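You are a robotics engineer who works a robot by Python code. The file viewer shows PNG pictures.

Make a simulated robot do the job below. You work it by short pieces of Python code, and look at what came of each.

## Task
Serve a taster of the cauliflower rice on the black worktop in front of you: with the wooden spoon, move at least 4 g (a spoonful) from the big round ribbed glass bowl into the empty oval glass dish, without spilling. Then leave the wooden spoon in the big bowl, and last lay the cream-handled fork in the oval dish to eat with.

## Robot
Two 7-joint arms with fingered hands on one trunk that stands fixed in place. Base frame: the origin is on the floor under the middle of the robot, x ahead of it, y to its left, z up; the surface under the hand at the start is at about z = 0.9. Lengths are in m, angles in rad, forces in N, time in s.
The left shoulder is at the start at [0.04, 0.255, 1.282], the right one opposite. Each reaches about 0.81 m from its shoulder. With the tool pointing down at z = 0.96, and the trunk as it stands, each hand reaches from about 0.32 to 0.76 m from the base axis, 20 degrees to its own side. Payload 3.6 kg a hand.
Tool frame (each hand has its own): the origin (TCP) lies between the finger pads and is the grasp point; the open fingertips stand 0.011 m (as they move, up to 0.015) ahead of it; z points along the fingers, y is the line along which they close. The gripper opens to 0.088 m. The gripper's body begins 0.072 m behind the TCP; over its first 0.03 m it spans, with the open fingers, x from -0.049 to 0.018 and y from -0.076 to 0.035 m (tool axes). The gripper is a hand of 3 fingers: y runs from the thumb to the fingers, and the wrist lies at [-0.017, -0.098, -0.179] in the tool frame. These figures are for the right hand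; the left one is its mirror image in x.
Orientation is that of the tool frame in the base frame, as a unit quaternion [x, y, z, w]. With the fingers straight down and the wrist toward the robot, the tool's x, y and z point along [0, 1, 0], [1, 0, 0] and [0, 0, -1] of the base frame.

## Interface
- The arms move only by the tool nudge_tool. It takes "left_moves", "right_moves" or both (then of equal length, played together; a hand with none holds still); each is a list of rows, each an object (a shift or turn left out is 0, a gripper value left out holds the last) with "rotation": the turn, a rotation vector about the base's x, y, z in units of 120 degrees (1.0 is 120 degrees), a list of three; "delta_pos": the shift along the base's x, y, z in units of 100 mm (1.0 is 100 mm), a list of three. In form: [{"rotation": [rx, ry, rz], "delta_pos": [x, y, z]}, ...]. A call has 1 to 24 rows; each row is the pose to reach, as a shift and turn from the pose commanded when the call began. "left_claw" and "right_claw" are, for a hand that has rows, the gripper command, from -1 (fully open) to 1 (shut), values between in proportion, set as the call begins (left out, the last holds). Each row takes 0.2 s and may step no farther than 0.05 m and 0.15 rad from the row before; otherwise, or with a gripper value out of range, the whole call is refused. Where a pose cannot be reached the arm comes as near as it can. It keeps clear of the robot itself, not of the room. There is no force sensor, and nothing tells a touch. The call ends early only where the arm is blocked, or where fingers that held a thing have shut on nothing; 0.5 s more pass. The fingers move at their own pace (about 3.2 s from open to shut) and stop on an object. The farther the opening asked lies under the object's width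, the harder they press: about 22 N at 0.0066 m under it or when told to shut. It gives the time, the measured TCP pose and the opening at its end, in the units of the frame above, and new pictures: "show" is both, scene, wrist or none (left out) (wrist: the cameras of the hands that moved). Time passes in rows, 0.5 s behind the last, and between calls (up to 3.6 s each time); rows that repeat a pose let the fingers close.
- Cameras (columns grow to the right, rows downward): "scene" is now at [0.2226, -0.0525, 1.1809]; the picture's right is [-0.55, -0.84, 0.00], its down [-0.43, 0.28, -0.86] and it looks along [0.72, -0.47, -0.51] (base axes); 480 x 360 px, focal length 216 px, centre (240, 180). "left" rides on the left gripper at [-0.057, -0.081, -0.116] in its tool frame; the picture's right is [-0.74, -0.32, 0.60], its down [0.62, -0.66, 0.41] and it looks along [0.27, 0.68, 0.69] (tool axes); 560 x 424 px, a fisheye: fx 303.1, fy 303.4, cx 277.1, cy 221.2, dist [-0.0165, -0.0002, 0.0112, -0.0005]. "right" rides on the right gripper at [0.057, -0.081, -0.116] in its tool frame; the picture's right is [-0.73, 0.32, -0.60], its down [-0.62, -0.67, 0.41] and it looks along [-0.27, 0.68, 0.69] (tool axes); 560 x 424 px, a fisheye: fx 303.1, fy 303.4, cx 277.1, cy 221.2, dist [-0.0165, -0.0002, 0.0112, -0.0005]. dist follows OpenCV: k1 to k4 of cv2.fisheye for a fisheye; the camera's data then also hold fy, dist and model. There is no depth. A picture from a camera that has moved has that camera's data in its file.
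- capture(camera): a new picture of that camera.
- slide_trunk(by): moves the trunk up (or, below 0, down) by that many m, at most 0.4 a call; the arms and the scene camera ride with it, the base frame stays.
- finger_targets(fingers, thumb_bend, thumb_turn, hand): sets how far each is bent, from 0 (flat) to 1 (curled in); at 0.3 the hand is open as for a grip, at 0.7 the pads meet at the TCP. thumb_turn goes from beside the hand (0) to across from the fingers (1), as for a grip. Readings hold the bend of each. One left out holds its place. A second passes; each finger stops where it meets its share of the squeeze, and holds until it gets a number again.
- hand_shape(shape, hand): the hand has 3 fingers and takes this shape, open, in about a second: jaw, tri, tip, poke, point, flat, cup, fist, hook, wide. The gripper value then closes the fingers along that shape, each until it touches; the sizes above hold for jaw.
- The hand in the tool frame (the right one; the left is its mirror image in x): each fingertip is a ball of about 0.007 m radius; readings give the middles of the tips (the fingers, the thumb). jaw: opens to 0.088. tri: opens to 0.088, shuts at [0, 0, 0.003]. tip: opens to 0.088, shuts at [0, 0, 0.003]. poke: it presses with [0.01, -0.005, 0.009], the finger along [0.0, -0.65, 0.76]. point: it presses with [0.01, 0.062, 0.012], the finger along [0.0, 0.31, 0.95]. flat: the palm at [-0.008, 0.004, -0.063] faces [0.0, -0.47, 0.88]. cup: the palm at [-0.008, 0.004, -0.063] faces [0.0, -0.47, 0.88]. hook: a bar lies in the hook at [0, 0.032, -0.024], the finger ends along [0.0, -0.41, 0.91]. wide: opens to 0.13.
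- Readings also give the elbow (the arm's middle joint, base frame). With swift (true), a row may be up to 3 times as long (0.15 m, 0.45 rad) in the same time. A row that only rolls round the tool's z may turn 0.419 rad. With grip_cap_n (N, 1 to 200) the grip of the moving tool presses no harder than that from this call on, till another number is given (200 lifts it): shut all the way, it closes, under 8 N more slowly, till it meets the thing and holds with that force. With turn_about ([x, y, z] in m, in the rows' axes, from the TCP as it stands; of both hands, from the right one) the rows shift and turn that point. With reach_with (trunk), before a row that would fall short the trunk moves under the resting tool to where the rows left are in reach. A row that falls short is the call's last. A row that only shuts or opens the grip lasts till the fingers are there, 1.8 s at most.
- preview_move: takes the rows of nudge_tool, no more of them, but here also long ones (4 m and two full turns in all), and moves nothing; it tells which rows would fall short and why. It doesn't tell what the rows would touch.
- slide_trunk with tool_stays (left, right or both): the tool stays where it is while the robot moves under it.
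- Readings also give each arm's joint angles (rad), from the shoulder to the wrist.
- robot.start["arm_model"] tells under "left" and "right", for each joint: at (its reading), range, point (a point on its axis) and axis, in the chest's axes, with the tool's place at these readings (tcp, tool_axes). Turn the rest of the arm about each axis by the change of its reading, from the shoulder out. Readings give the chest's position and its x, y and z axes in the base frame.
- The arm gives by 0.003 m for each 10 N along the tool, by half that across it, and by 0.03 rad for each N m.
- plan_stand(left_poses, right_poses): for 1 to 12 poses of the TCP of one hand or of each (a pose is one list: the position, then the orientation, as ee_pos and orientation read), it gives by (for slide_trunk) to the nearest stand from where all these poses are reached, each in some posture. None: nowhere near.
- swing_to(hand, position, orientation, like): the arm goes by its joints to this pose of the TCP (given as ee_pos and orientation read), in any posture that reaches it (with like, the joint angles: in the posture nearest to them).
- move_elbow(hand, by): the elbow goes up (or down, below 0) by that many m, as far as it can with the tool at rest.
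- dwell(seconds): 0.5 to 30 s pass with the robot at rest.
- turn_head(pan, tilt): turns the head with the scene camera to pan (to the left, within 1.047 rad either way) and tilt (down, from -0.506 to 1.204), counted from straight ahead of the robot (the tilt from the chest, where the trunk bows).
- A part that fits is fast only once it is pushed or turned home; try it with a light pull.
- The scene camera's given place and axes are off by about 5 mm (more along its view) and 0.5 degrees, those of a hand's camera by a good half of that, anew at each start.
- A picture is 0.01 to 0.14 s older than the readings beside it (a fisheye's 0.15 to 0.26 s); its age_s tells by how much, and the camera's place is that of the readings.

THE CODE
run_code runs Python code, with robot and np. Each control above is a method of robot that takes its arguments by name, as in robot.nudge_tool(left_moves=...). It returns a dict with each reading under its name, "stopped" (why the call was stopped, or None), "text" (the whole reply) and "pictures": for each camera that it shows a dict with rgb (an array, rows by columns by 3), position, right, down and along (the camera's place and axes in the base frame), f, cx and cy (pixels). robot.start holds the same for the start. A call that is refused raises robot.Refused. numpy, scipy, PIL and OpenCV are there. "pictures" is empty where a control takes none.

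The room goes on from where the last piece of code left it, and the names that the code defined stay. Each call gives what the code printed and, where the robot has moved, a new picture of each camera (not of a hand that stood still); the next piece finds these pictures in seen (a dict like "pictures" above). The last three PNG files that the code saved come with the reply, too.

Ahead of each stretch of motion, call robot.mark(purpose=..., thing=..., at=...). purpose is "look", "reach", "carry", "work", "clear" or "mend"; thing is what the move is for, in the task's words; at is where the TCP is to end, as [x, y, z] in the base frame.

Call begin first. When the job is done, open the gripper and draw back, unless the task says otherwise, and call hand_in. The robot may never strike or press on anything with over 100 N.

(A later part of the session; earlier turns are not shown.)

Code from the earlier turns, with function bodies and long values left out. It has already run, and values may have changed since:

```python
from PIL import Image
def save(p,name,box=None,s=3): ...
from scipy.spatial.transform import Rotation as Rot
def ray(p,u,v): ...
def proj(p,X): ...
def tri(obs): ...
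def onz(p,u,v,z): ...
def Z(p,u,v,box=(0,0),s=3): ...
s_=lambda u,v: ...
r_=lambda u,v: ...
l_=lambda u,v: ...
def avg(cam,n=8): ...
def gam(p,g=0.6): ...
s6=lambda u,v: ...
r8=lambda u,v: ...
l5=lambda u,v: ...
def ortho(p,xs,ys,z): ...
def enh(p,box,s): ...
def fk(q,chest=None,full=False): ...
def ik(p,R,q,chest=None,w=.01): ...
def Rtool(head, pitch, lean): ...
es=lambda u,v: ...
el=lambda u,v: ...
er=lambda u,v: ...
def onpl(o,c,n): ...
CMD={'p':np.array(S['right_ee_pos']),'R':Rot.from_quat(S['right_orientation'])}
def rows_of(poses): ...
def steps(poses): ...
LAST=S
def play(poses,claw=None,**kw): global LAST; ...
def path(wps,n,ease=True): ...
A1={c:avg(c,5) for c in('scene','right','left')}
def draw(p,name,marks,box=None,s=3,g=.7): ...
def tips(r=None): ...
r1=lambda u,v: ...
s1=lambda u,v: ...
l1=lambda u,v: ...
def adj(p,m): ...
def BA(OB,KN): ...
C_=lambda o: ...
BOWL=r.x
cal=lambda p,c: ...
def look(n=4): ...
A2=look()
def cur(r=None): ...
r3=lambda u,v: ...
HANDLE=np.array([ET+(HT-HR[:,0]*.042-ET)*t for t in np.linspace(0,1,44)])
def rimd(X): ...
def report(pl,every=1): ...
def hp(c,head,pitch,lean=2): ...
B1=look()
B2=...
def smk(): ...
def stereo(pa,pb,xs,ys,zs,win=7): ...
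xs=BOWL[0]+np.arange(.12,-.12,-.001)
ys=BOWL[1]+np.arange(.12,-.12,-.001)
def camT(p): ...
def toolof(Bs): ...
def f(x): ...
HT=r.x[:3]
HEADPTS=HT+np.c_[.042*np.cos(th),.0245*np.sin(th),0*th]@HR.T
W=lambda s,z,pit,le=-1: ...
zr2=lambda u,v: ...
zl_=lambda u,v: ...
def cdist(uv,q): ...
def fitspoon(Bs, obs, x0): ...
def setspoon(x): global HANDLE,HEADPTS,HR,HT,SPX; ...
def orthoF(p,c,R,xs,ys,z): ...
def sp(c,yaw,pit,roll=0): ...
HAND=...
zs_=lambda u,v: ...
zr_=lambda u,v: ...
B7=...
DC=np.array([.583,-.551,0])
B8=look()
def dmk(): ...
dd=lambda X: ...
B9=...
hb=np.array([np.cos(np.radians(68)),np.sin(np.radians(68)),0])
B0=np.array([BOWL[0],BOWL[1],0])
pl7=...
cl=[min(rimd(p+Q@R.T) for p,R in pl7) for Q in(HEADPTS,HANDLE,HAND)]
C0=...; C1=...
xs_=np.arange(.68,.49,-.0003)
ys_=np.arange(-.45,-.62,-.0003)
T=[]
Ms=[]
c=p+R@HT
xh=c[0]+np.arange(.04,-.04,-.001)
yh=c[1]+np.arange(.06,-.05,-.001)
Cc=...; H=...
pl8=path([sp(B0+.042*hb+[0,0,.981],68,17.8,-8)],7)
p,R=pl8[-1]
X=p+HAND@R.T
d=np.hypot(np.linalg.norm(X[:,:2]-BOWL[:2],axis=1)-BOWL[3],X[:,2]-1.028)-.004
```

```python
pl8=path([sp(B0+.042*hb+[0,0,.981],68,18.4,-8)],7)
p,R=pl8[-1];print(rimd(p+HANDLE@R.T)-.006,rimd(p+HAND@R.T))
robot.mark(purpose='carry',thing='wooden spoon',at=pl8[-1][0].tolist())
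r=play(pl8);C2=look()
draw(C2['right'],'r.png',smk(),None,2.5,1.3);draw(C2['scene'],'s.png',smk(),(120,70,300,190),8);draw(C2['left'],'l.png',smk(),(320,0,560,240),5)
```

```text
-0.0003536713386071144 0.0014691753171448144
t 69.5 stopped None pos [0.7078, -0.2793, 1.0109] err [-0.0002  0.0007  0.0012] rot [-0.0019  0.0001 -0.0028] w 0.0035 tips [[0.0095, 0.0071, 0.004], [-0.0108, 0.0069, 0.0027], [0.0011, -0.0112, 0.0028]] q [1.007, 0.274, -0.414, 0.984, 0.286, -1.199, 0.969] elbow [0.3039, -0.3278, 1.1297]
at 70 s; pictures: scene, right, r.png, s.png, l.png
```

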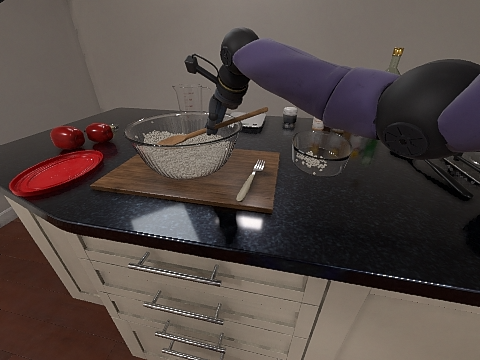

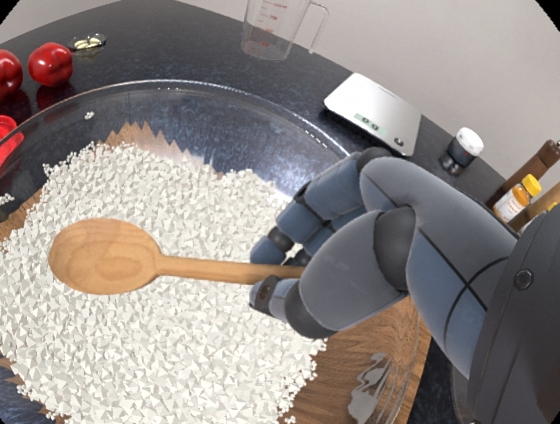

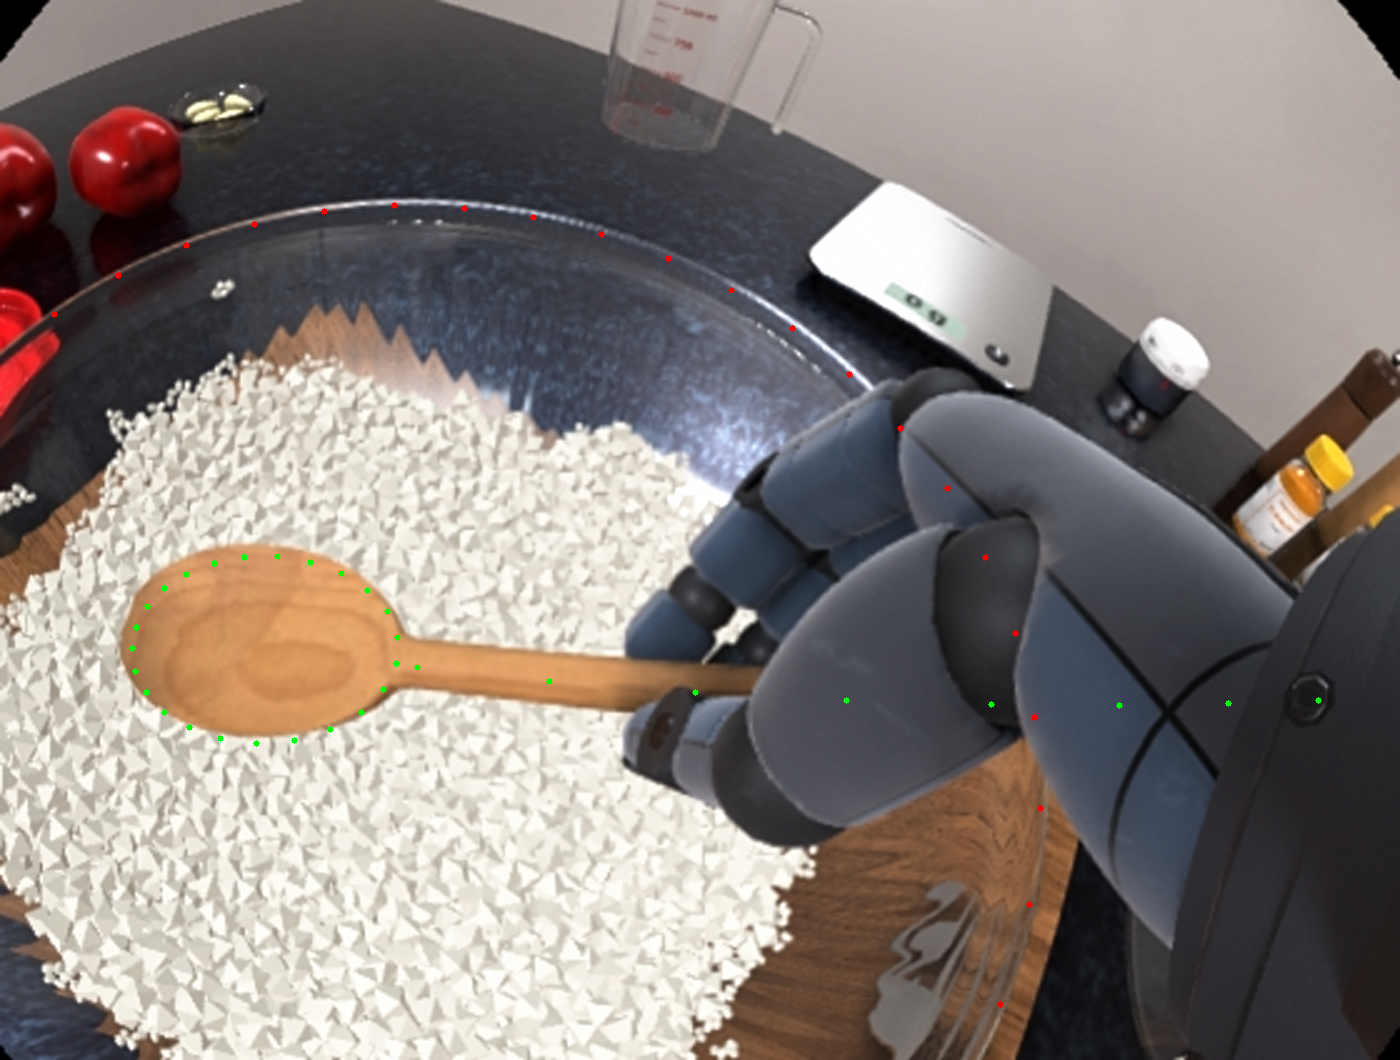

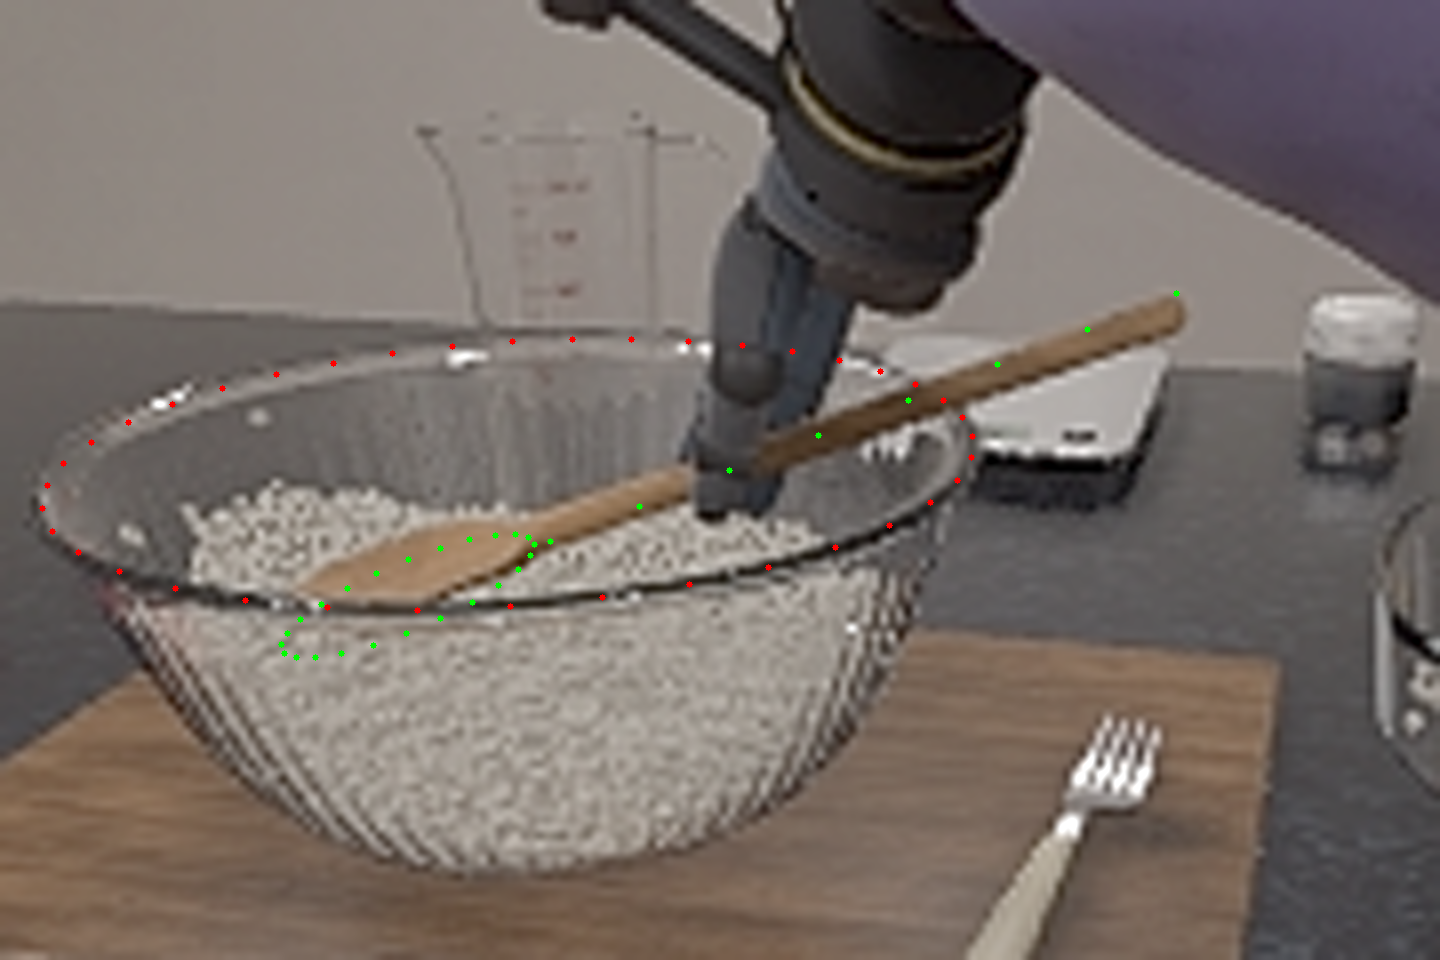

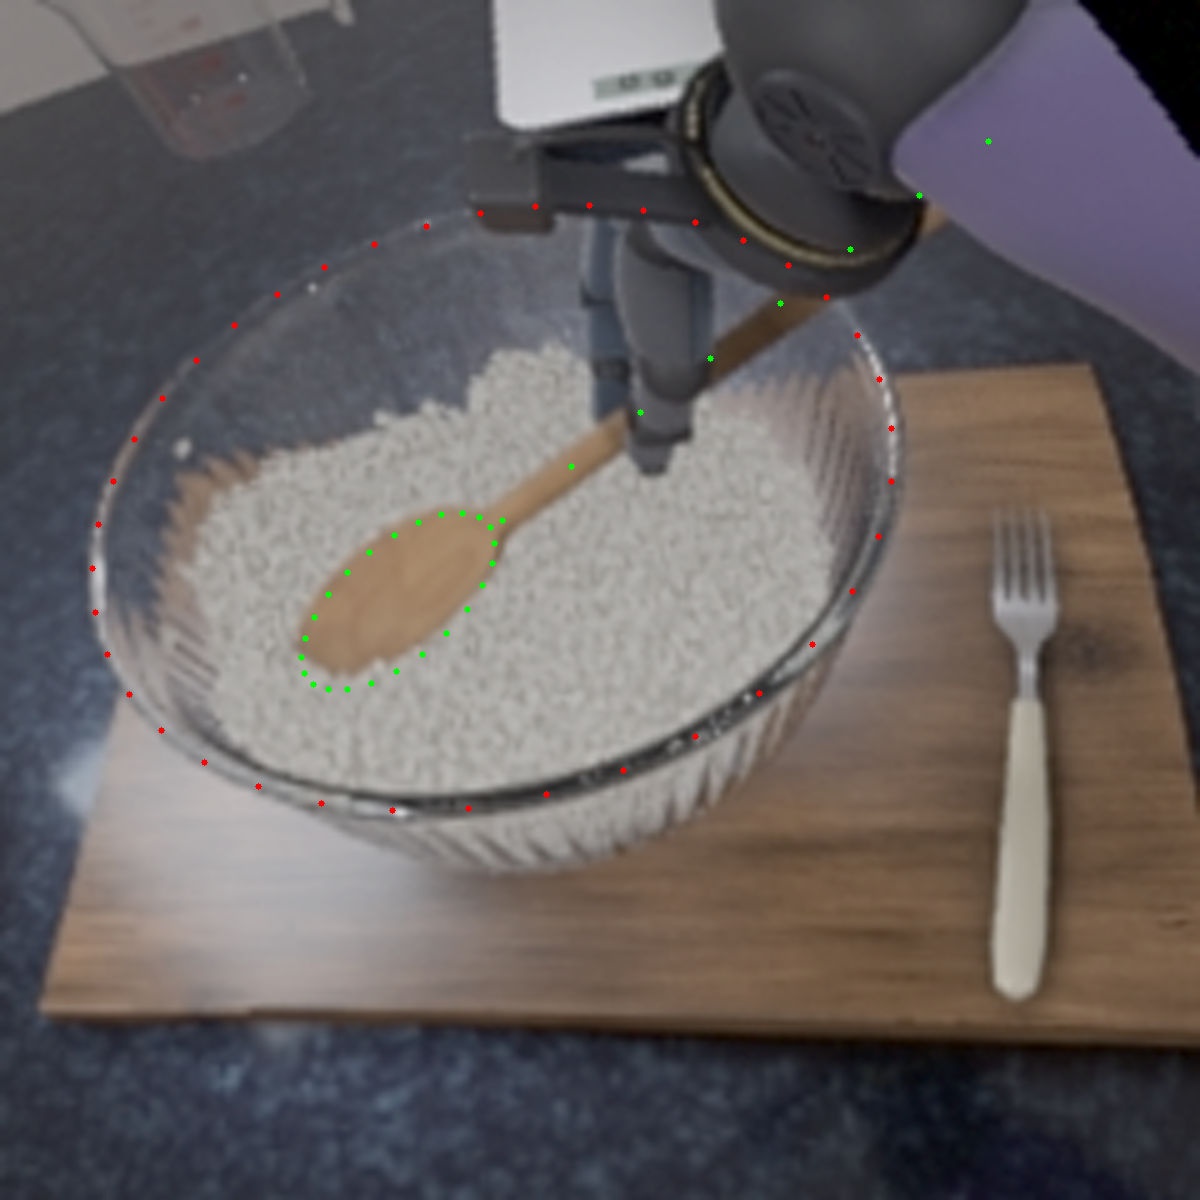

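```python
A1c={c:cal(A1[c],c) for c in A1};p,R=toolof(A1c)
X,e=tri([C_(l1(652,832)),C_(s1(390,365)),C_(r1(915,543))]);print('PIP',R.T@(X-p),e)
X,e=tri([C_(l1(765,690)),C_(s1(437,232)),C_(r1(1125,443))]);print('MCP',R.T@(X-p),e)
b1=lambda u,v:Z(B1['right'],u,v,(0,0),2.5);b2=lambda u,v:Z(B2['right'],u,v,(0,0),2.5);a2=lambda u,v:Z(A2['right'],u,v,(0,0),3)
F0,e=tri([C_(r1(791,1136)),b1(80,863),a2(983,1243),C_(l5(1015,898))]);print(F0,e)
F1,e=tri([C_(r1(1049,1137)),b1(344,836),a2(1241,1206),b2(132,877),r3(1256,1200)]);print(F1,e)
F2,e=tri([C_(r1(1171,1134)),b1(516,808),a2(1329,1183),r3(1341,1177)]);print(F2,e)
xs_=np.arange(.66,.5,-.0003);ys_=np.arange(-.23,-.41,-.0003);T=[]
for P in(A1c['right'],B1['right'],C2['left']):
    im=ortho(P,xs_,ys_,.922).copy();im[::33,::3]=(0,255,0);im[::3,::33]=(0,255,0);T.append(im)
Image.fromarray(np.hstack(T)).save('e.png')
fd=(F1-F0)/np.linalg.norm(F1-F0);print(np.degrees(np.arctan2(-fd[1],-fd[0])))
GF=F0+.068*fd;GF[2]=.925;RF=Rtool(128,2,5);ny=np.array([np.cos(np.radians(38)),np.sin(np.radians(38)),0])
p0=CMD['p'].copy();R0=CMD['R'].as_matrix()
pl9=path([(p0+[-.002,-.005,.055],R0),((.65,-.295,1.095),Rtool(80,-14,3)),(GF-.05*ny+[0,0,.135],Rtool(120,0,5)),(GF-.03*ny+[0,0,.06],RF)],18)
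print(steps(pl9),min(rimd(p+HAND[:19]@R.T) for p,R in pl9[2:]))
print(robot.preview_move(right_moves=rows_of(pl9+[(GF,RF),(GF-.03*ny+[0,0,.07],RF),((.565,-.535,1.0),Rtool(137,2,5)),((.565,-.535,.925),Rtool(137,2,5))]))['text'])
print(Rot.from_matrix(R0).as_euler('ZYX',degrees=True))
q=np.array(LAST['right_joint angles'])
for p,R in pl9[::3]+[(GF,RF),((.565,-.535,.925),Rtool(137,2,5))]:
    q,e1,e2=ik(np.array(p),R,q,LAST);print(q,fk(q,LAST,True)[2][3])
```

```text
PIP [ 0.0151  0.0518 -0.0234] [array([-0.2,  0.8]), array([1.2, 2.4]), array([ 7.2, -5. ])]
MCP [ 0.0041  0.033  -0.0724] [array([-7.7,  9.9]), array([ 1.8, -0.9]), array([20. , 13.4])]
[ 0.5304 -0.2487  0.9106] [array([-2.3, -0.1]), array([ 0.6, -1. ]), array([3. , 3.1]), array([-0.7,  0.2])]
[ 0.5921 -0.3285  0.9209] [array([-1.9,  0.6]), array([-0.1, -0.1]), array([ 2.2, -0. ]), array([ 0.2, -0.7]), array([ 0.1, -0.1])]
[ 0.6461 -0.3993  0.9195] [array([-2.3,  0.4]), array([ 0.8, -0.1]), array([ 1.9, -0.4]), array([ 0., -0.])]
127.70818555353713
(np.float64(0.02878419428991549), 0.12841173724441857) 0.01051880276854003
right hand would fall short: row 22 (row 22: the arm is stretched; short by 0.038 m and 0.0 rad; the last pose is in reach with the trunk moved by -0.15 m; with reach_with the robot looks for a place from which the rows are in reach)
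right fingertips at the last pose, as now bent (base frame): [[0.562, -0.523, 0.924], [0.577, -0.537, 0.924], [0.557, -0.542, 0.923]]
[  51.9441  -21.2406 -175.9307]
[ 1.0299  0.2754 -0.4097  0.9721  0.297  -1.2108  0.9553] [ 0.3078 -0.3282  1.1352]
[ 1.0768  0.3096 -0.4014  1.0518  0.3463 -1.3117  0.887 ] [ 0.3121 -0.3388  1.1494]
[ 0.992   0.4476 -0.3981  1.3219  0.542  -1.3754  0.6001] [ 0.2882 -0.3794  1.1356]
[ 0.8211  0.6382 -0.3429  1.6052  0.7999 -1.3859  0.2837] [ 0.2393 -0.4326  1.1175]
[ 0.6411  0.7909 -0.2657  1.7534  1.0388 -1.3384 -0.0699] [ 0.1896 -0.471   1.1114]
[ 0.5944  0.7612 -0.3052  1.6592  1.0854 -1.2407 -0.3152] [ 0.1848 -0.4635  1.0984]
[ 0.6095  0.6004 -0.4036  1.3706  1.0322 -1.0563 -0.5276] [ 0.2036 -0.4214  1.0729]
[ 1.1104  0.6678 -0.215   0.2023  1.272  -1.2684 -1.6583] [ 0.2721 -0.4429  1.1855]
at 73 s; pictures: scene, e.png
```

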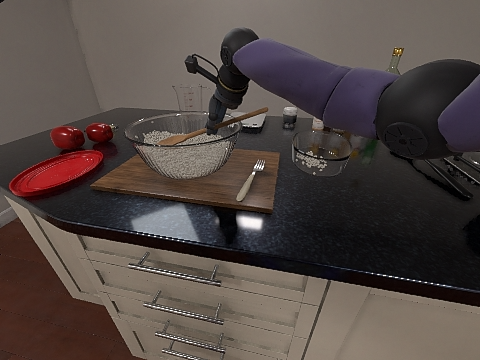

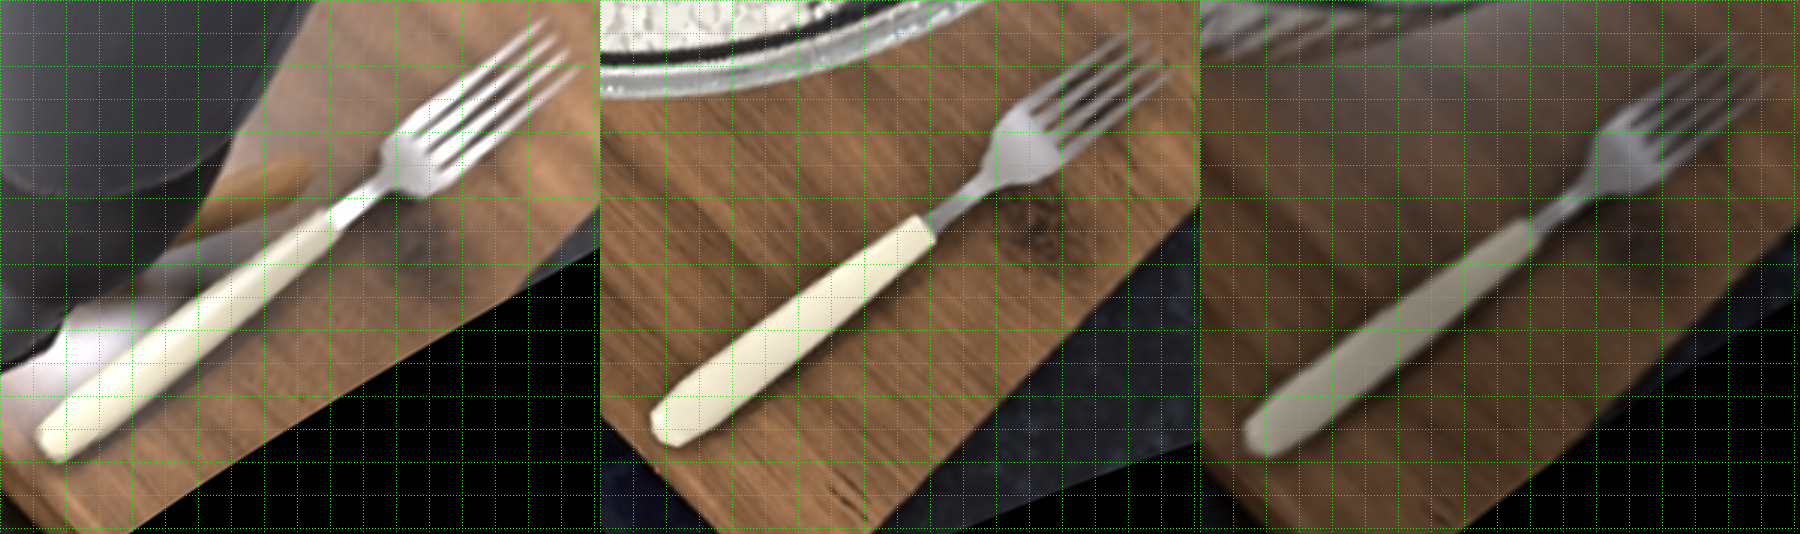

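```python
up=p0+[-.002,-.005,.055]
robot.mark(purpose='clear',thing='wooden spoon',at=up.tolist())
r=play([(p0,R0)]*5+path([(up,R0)],5),claw=0.18)
C3=look()
draw(C3['right'],'r.png',[],None,2.5,1.3);draw(C3['scene'],'s.png',[],(120,60,300,190),8)
```

```text
t 76.6 stopped None pos [0.7058, -0.2847, 1.0669] err [-0.0002  0.0003  0.0022] rot [-0.0019  0.0001 -0.0028] w 0.0363 tips [[0.0096, 0.025, 0.0034], [-0.0099, 0.0243, 0.0022], [-0.0002, -0.0266, 0.0016]] q [1.077, 0.311, -0.421, 1.063, 0.332, -1.332, 0.967] elbow [0.3119, -0.3375, 1.1478]
at 77 s; pictures: scene, right, r.png, s.png
```

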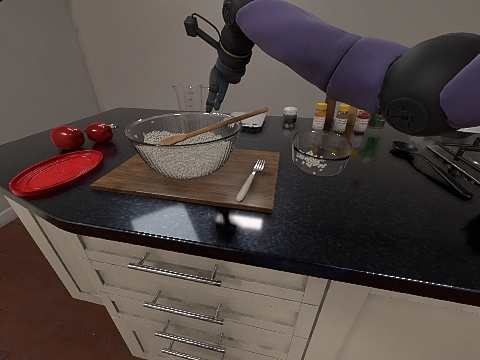

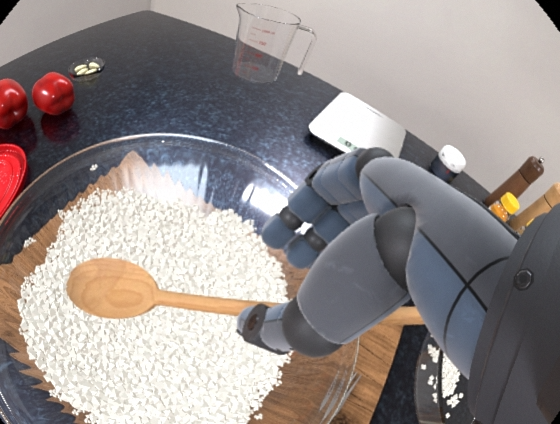

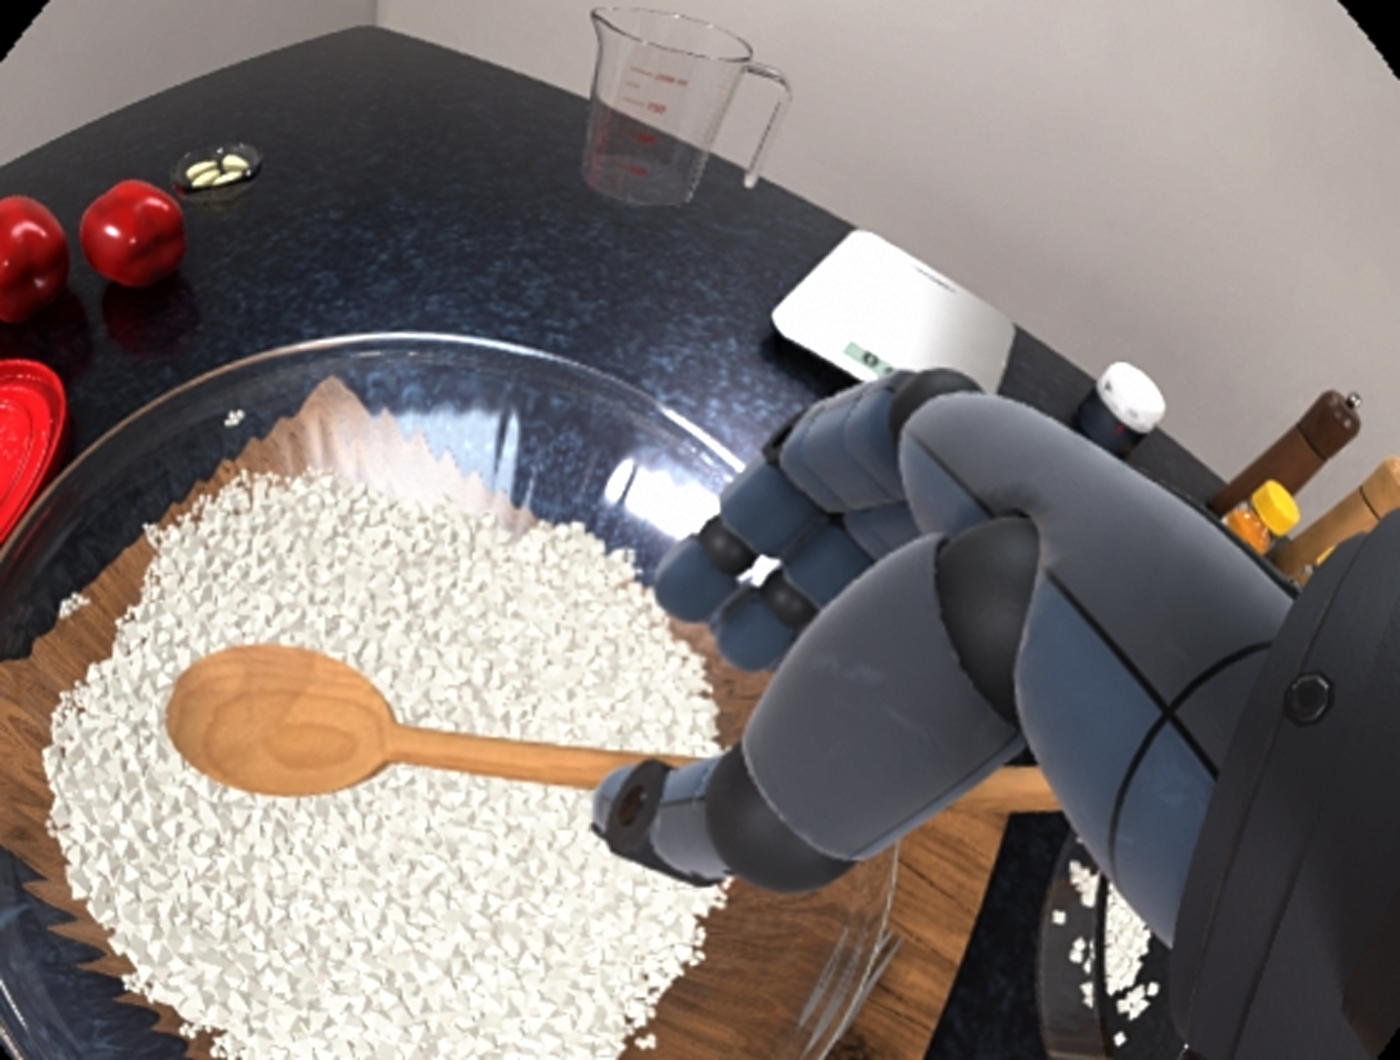

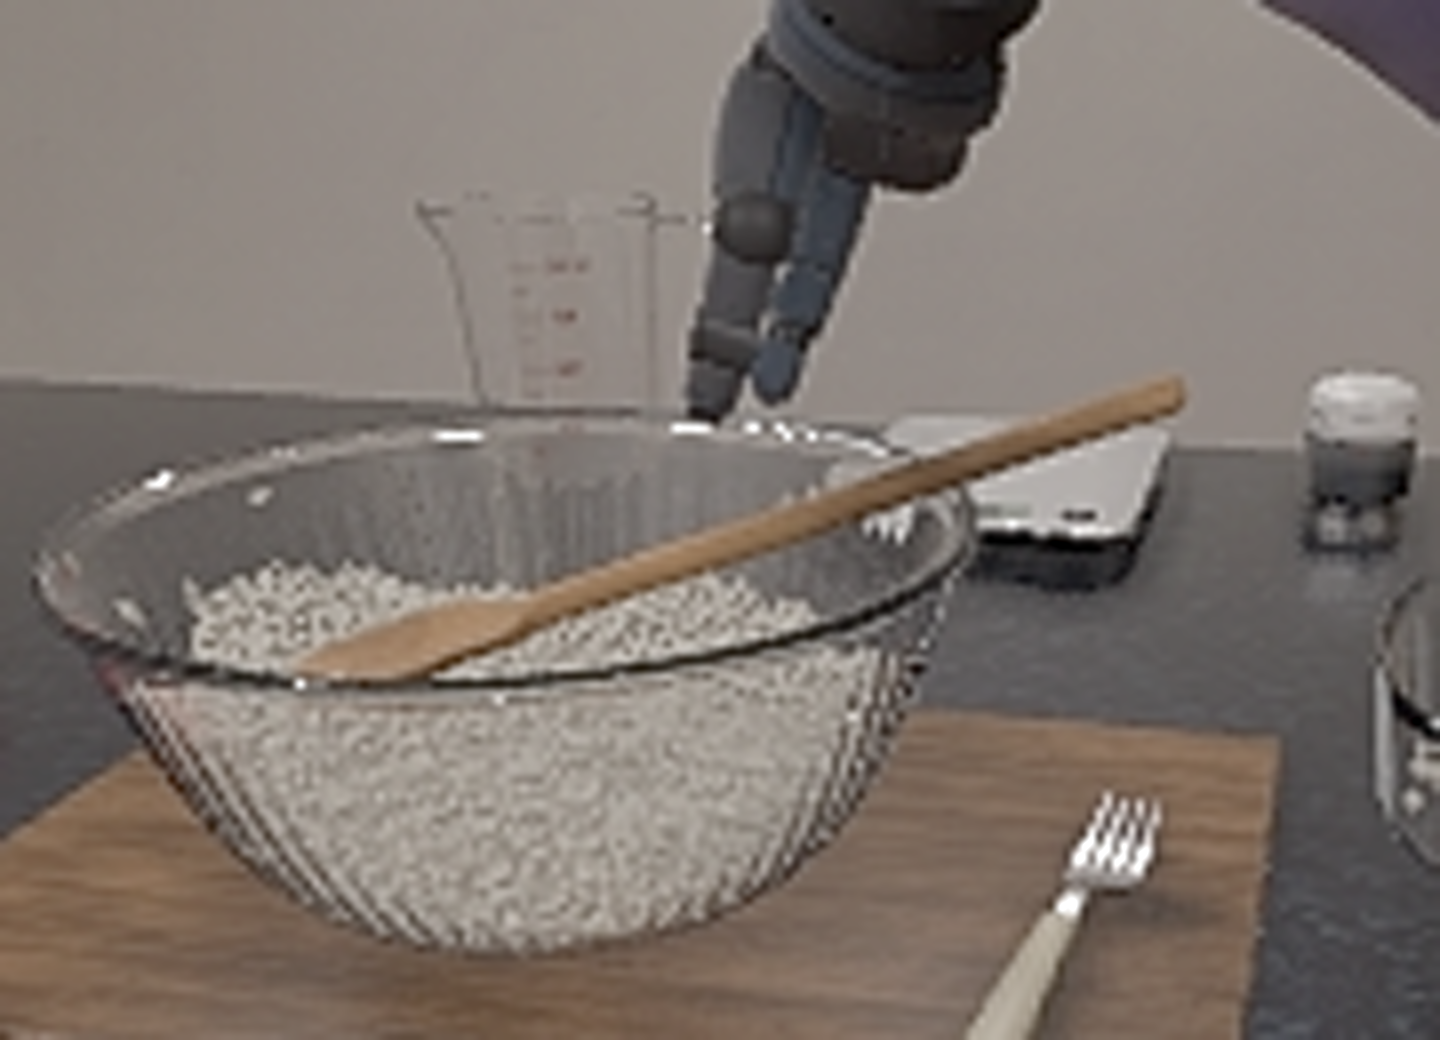

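```python
HAND=np.array([[x,y,z] for x in(-.022,0,.022) for y,z in[(.025,.011),(-.027,.01),(.034,.003),(-.036,0),(.045,-.012),(.054,-.024),(.05,-.04),(.045,-.055),(.038,-.072),(.02,-.095),(-.045,-.03)]]+[[-.049,y,z] for y,z in[(-.07,-.1),(-.02,-.075),(.035,-.07),(.02,-.06),(.02,-.095)]]+[[.075,-.08,-.1],[.075,-.1,-.13]])
SPW=np.linspace([.7446,-.187,.984],[.654,-.411,1.058],60)
sd=lambda X:np.linalg.norm(X[:,None]-SPW[None],axis=2).min()-.007
F0=np.array([.5285,-.247,.917]);F1=np.array([.591,-.327,.923]);fd=(F1-F0)/np.linalg.norm(F1-F0)
GF=F0+.068*fd;GF[2]=.9245;print(GF,rimd(GF+HAND@RF.T))
pl9=path([((.645,-.295,1.088),Rtool(80,-14,3)),(GF-.05*ny+[0,0,.13],Rtool(120,0,5)),(GF-.022*ny+[0,0,.045],RF)],16)
a,b=min(rimd(p+HAND@R.T) for p,R in pl9),min(sd(p+HAND@R.T) for p,R in pl9);print(a,b,steps(pl9))
if a>.012 and b>.015 and steps(pl9)[1]<.15:
    robot.mark(purpose='reach',thing='cream-handled fork',at=GF.tolist())
    r=play(pl9);D1=look()
    fm=lambda:[([F0+fd*t for t in np.arange(0,.101,.02)],(0,255,0)),(tips(),(255,0,0))]
    draw(D1['right'],'r.png',fm(),None,3,1);draw(D1['scene'],'s.png',fm(),(180,110,340,230),9);draw(D1['left'],'l.png',fm(),(450,70,560,230),8)
```

```text
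[ 0.5703 -0.3005  0.9245] 0.02285677715429795
0.015946018247561398 0.022333500548632885 (np.float64(0.028333074319468722), 0.13002851296652085)
t 80.5 stopped None pos [0.5528, -0.3133, 0.9723] err [-0.0002  0.0007  0.0028] rot [ 0.0053 -0.0007 -0.004 ] w 0.0363 tips [[0.0096, 0.025, 0.0034], [-0.0099, 0.0243, 0.0022], [-0.0002, -0.0266, 0.0016]] q [0.593, 0.716, -0.382, 1.559, 1.079, -1.138, -0.408] elbow [0.1856, -0.4519, 1.088]
at 81 s; pictures: scene, right, r.png, s.png, l.png
```

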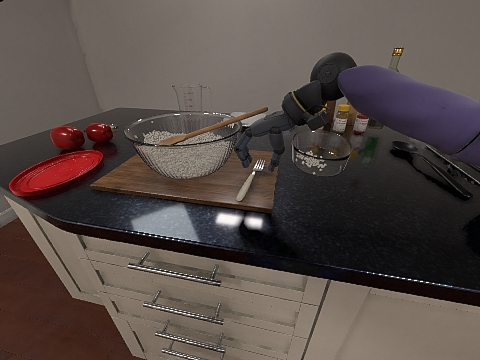

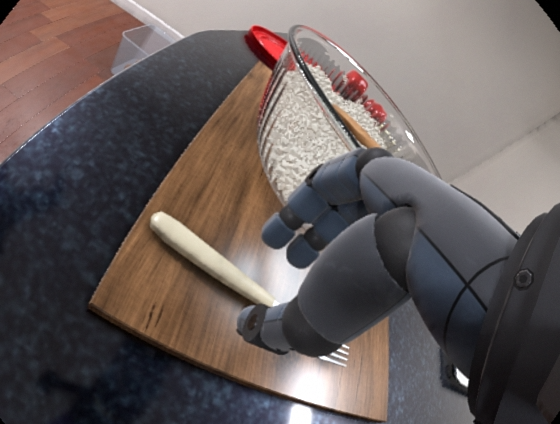

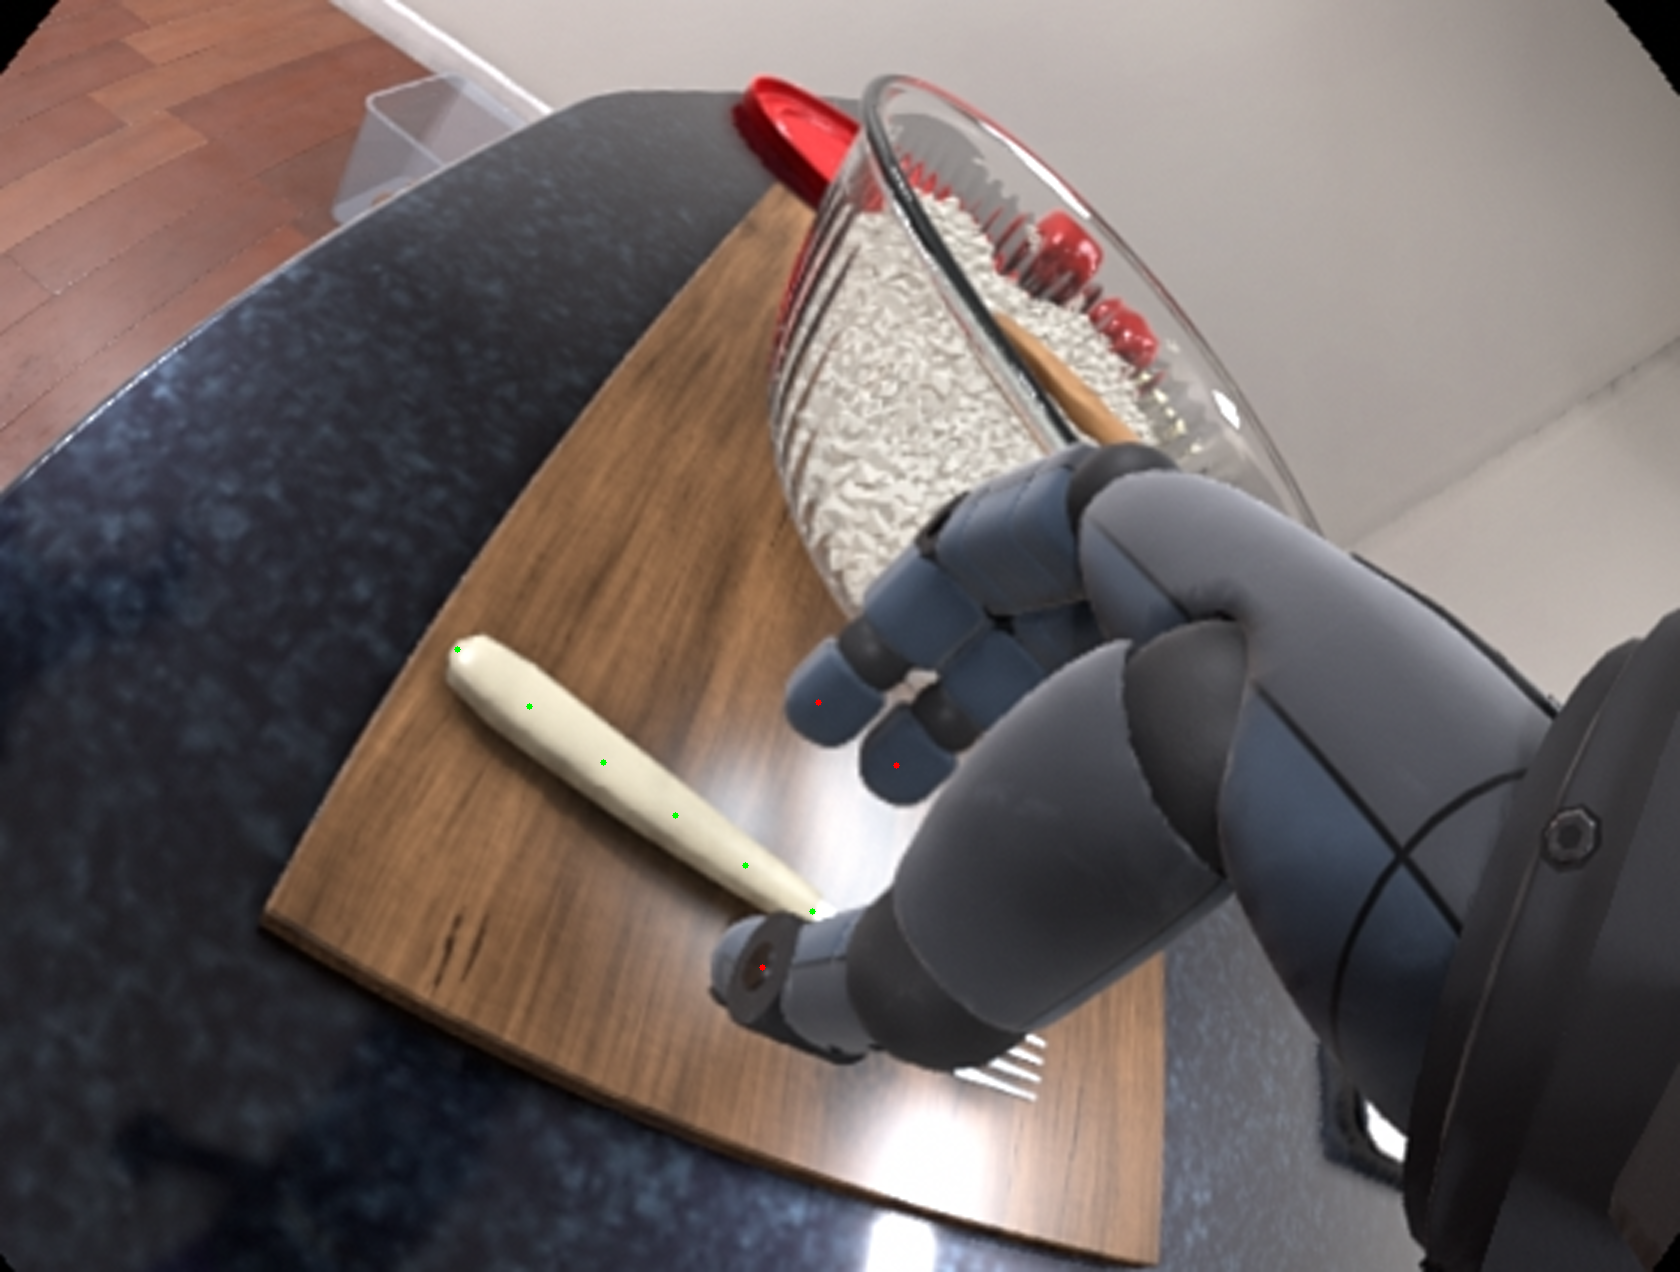

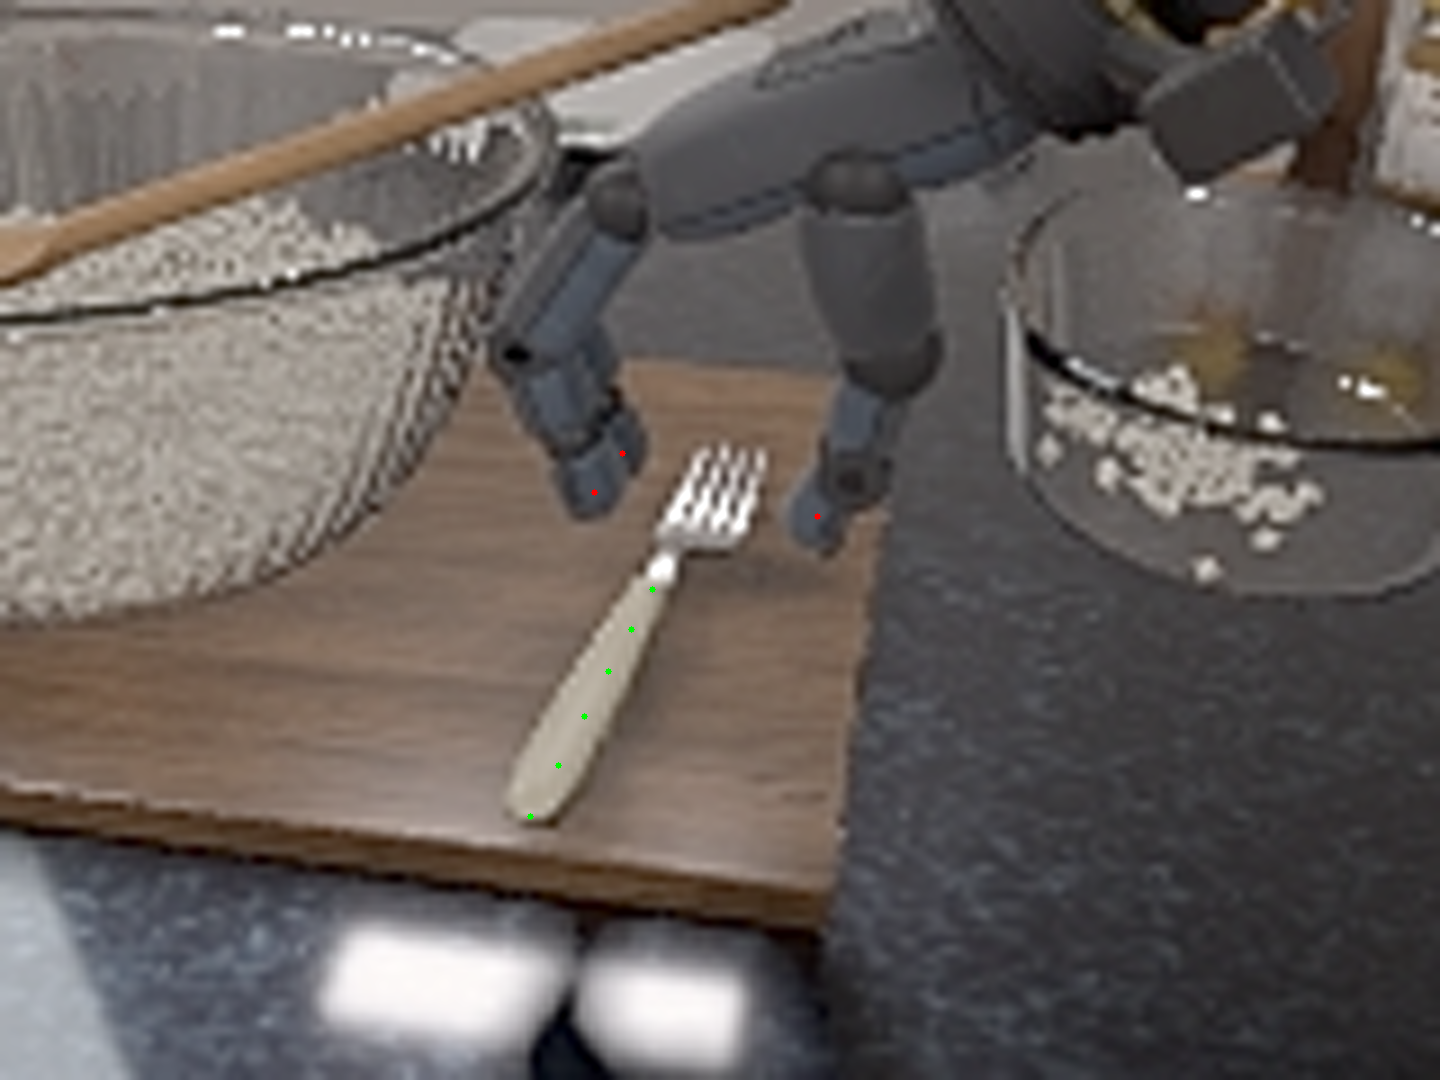

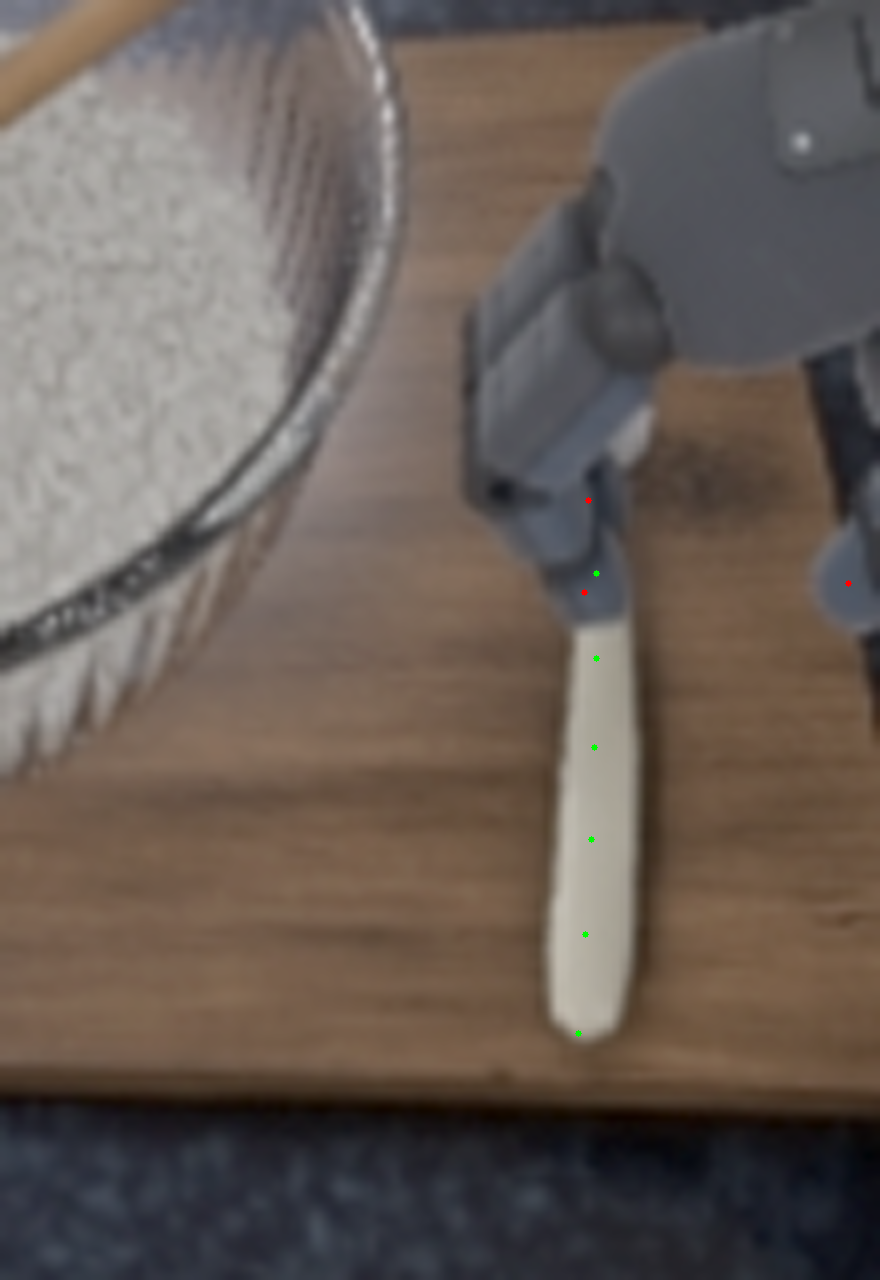

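```python
GF=F0+.07*fd;GF[2]=.9228;RF=Rtool(128,1,3)
pl=path([(GF-.005*ny+[0,0,.014],RF),(GF,RF)],6);print(min(rimd(p+HAND@R.T) for p,R in pl))
robot.mark(purpose='reach',thing='cream-handled fork',at=GF.tolist())
r=play(pl)
if not r['stopped'] and abs(r['right_ee_pos'][2]-.924)<.003:
    r=play([(GF,RF)]*6,claw=1)
D2=look()
draw(D2['right'],'r.png',fm(),(80,130,480,400),3.5,1);draw(D2['scene'],'s.png',fm(),(200,130,310,225),12)
for hdg,pit,z in[(137,1,.925),(130,1,.925),(130,4,.925),(125,1,.925)]:
    c=DC+.024*np.array([np.cos(np.radians(hdg)),np.sin(np.radians(hdg)),0])
    print(hdg,pit,robot.preview_move(right_moves=rows_of([(GF-.03*ny+[0,0,.07],RF),(c+[0,0,1.0],Rtool(hdg,pit,3)),(c+[0,0,z],Rtool(hdg,pit,3))]))['text'].split('\n')[0])
    print(robot.plan_stand(right_poses=[list(c+[0,0,z])+list(Rot.from_matrix(Rtool(hdg,pit,3)).as_quat())])['text'])
```

```text
0.012135887076246701
t 82.3 stopped None pos [0.5717, -0.3044, 0.9257] err [ 0.0002 -0.0023  0.0029] rot [ 0.0045 -0.0014 -0.004 ] w 0.0369 tips [[0.0096, 0.025, 0.0034], [-0.0099, 0.0243, 0.0022], [-0.0002, -0.0266, 0.0016]] q [0.639, 0.618, -0.443, 1.367, 1.047, -1.08, -0.492] elbow [0.2055, -0.4261, 1.0781]
t 85.0 stopped None pos [0.5711, -0.3035, 0.926] err [-0.0004 -0.0014  0.0032] rot [ 0.0063 -0.0023 -0.0039] w 0.0043 tips [[0.0098, 0.0073, 0.0022], [-0.0095, 0.0067, 0.0029], [0.0001, -0.0141, 0.0024]] q [0.639, 0.618, -0.442, 1.367, 1.049, -1.08, -0.492] elbow [0.2055, -0.4261, 1.0781]
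137 1 right hand would fall short: row 3 (row 3: the arm is stretched; short by 0.049 m and 0.0 rad; the last pose is in reach with the trunk moved by -0.15 m; with reach_with the robot looks for a place from which the rows are in reach)
by: -0.3
130 1 every row is in reach
by: -0.3
130 4 every row is in reach
by: -0.3
125 1 every row is in reach
by: -0.3
at 86 s; pictures: scene, right, r.png, s.png
```

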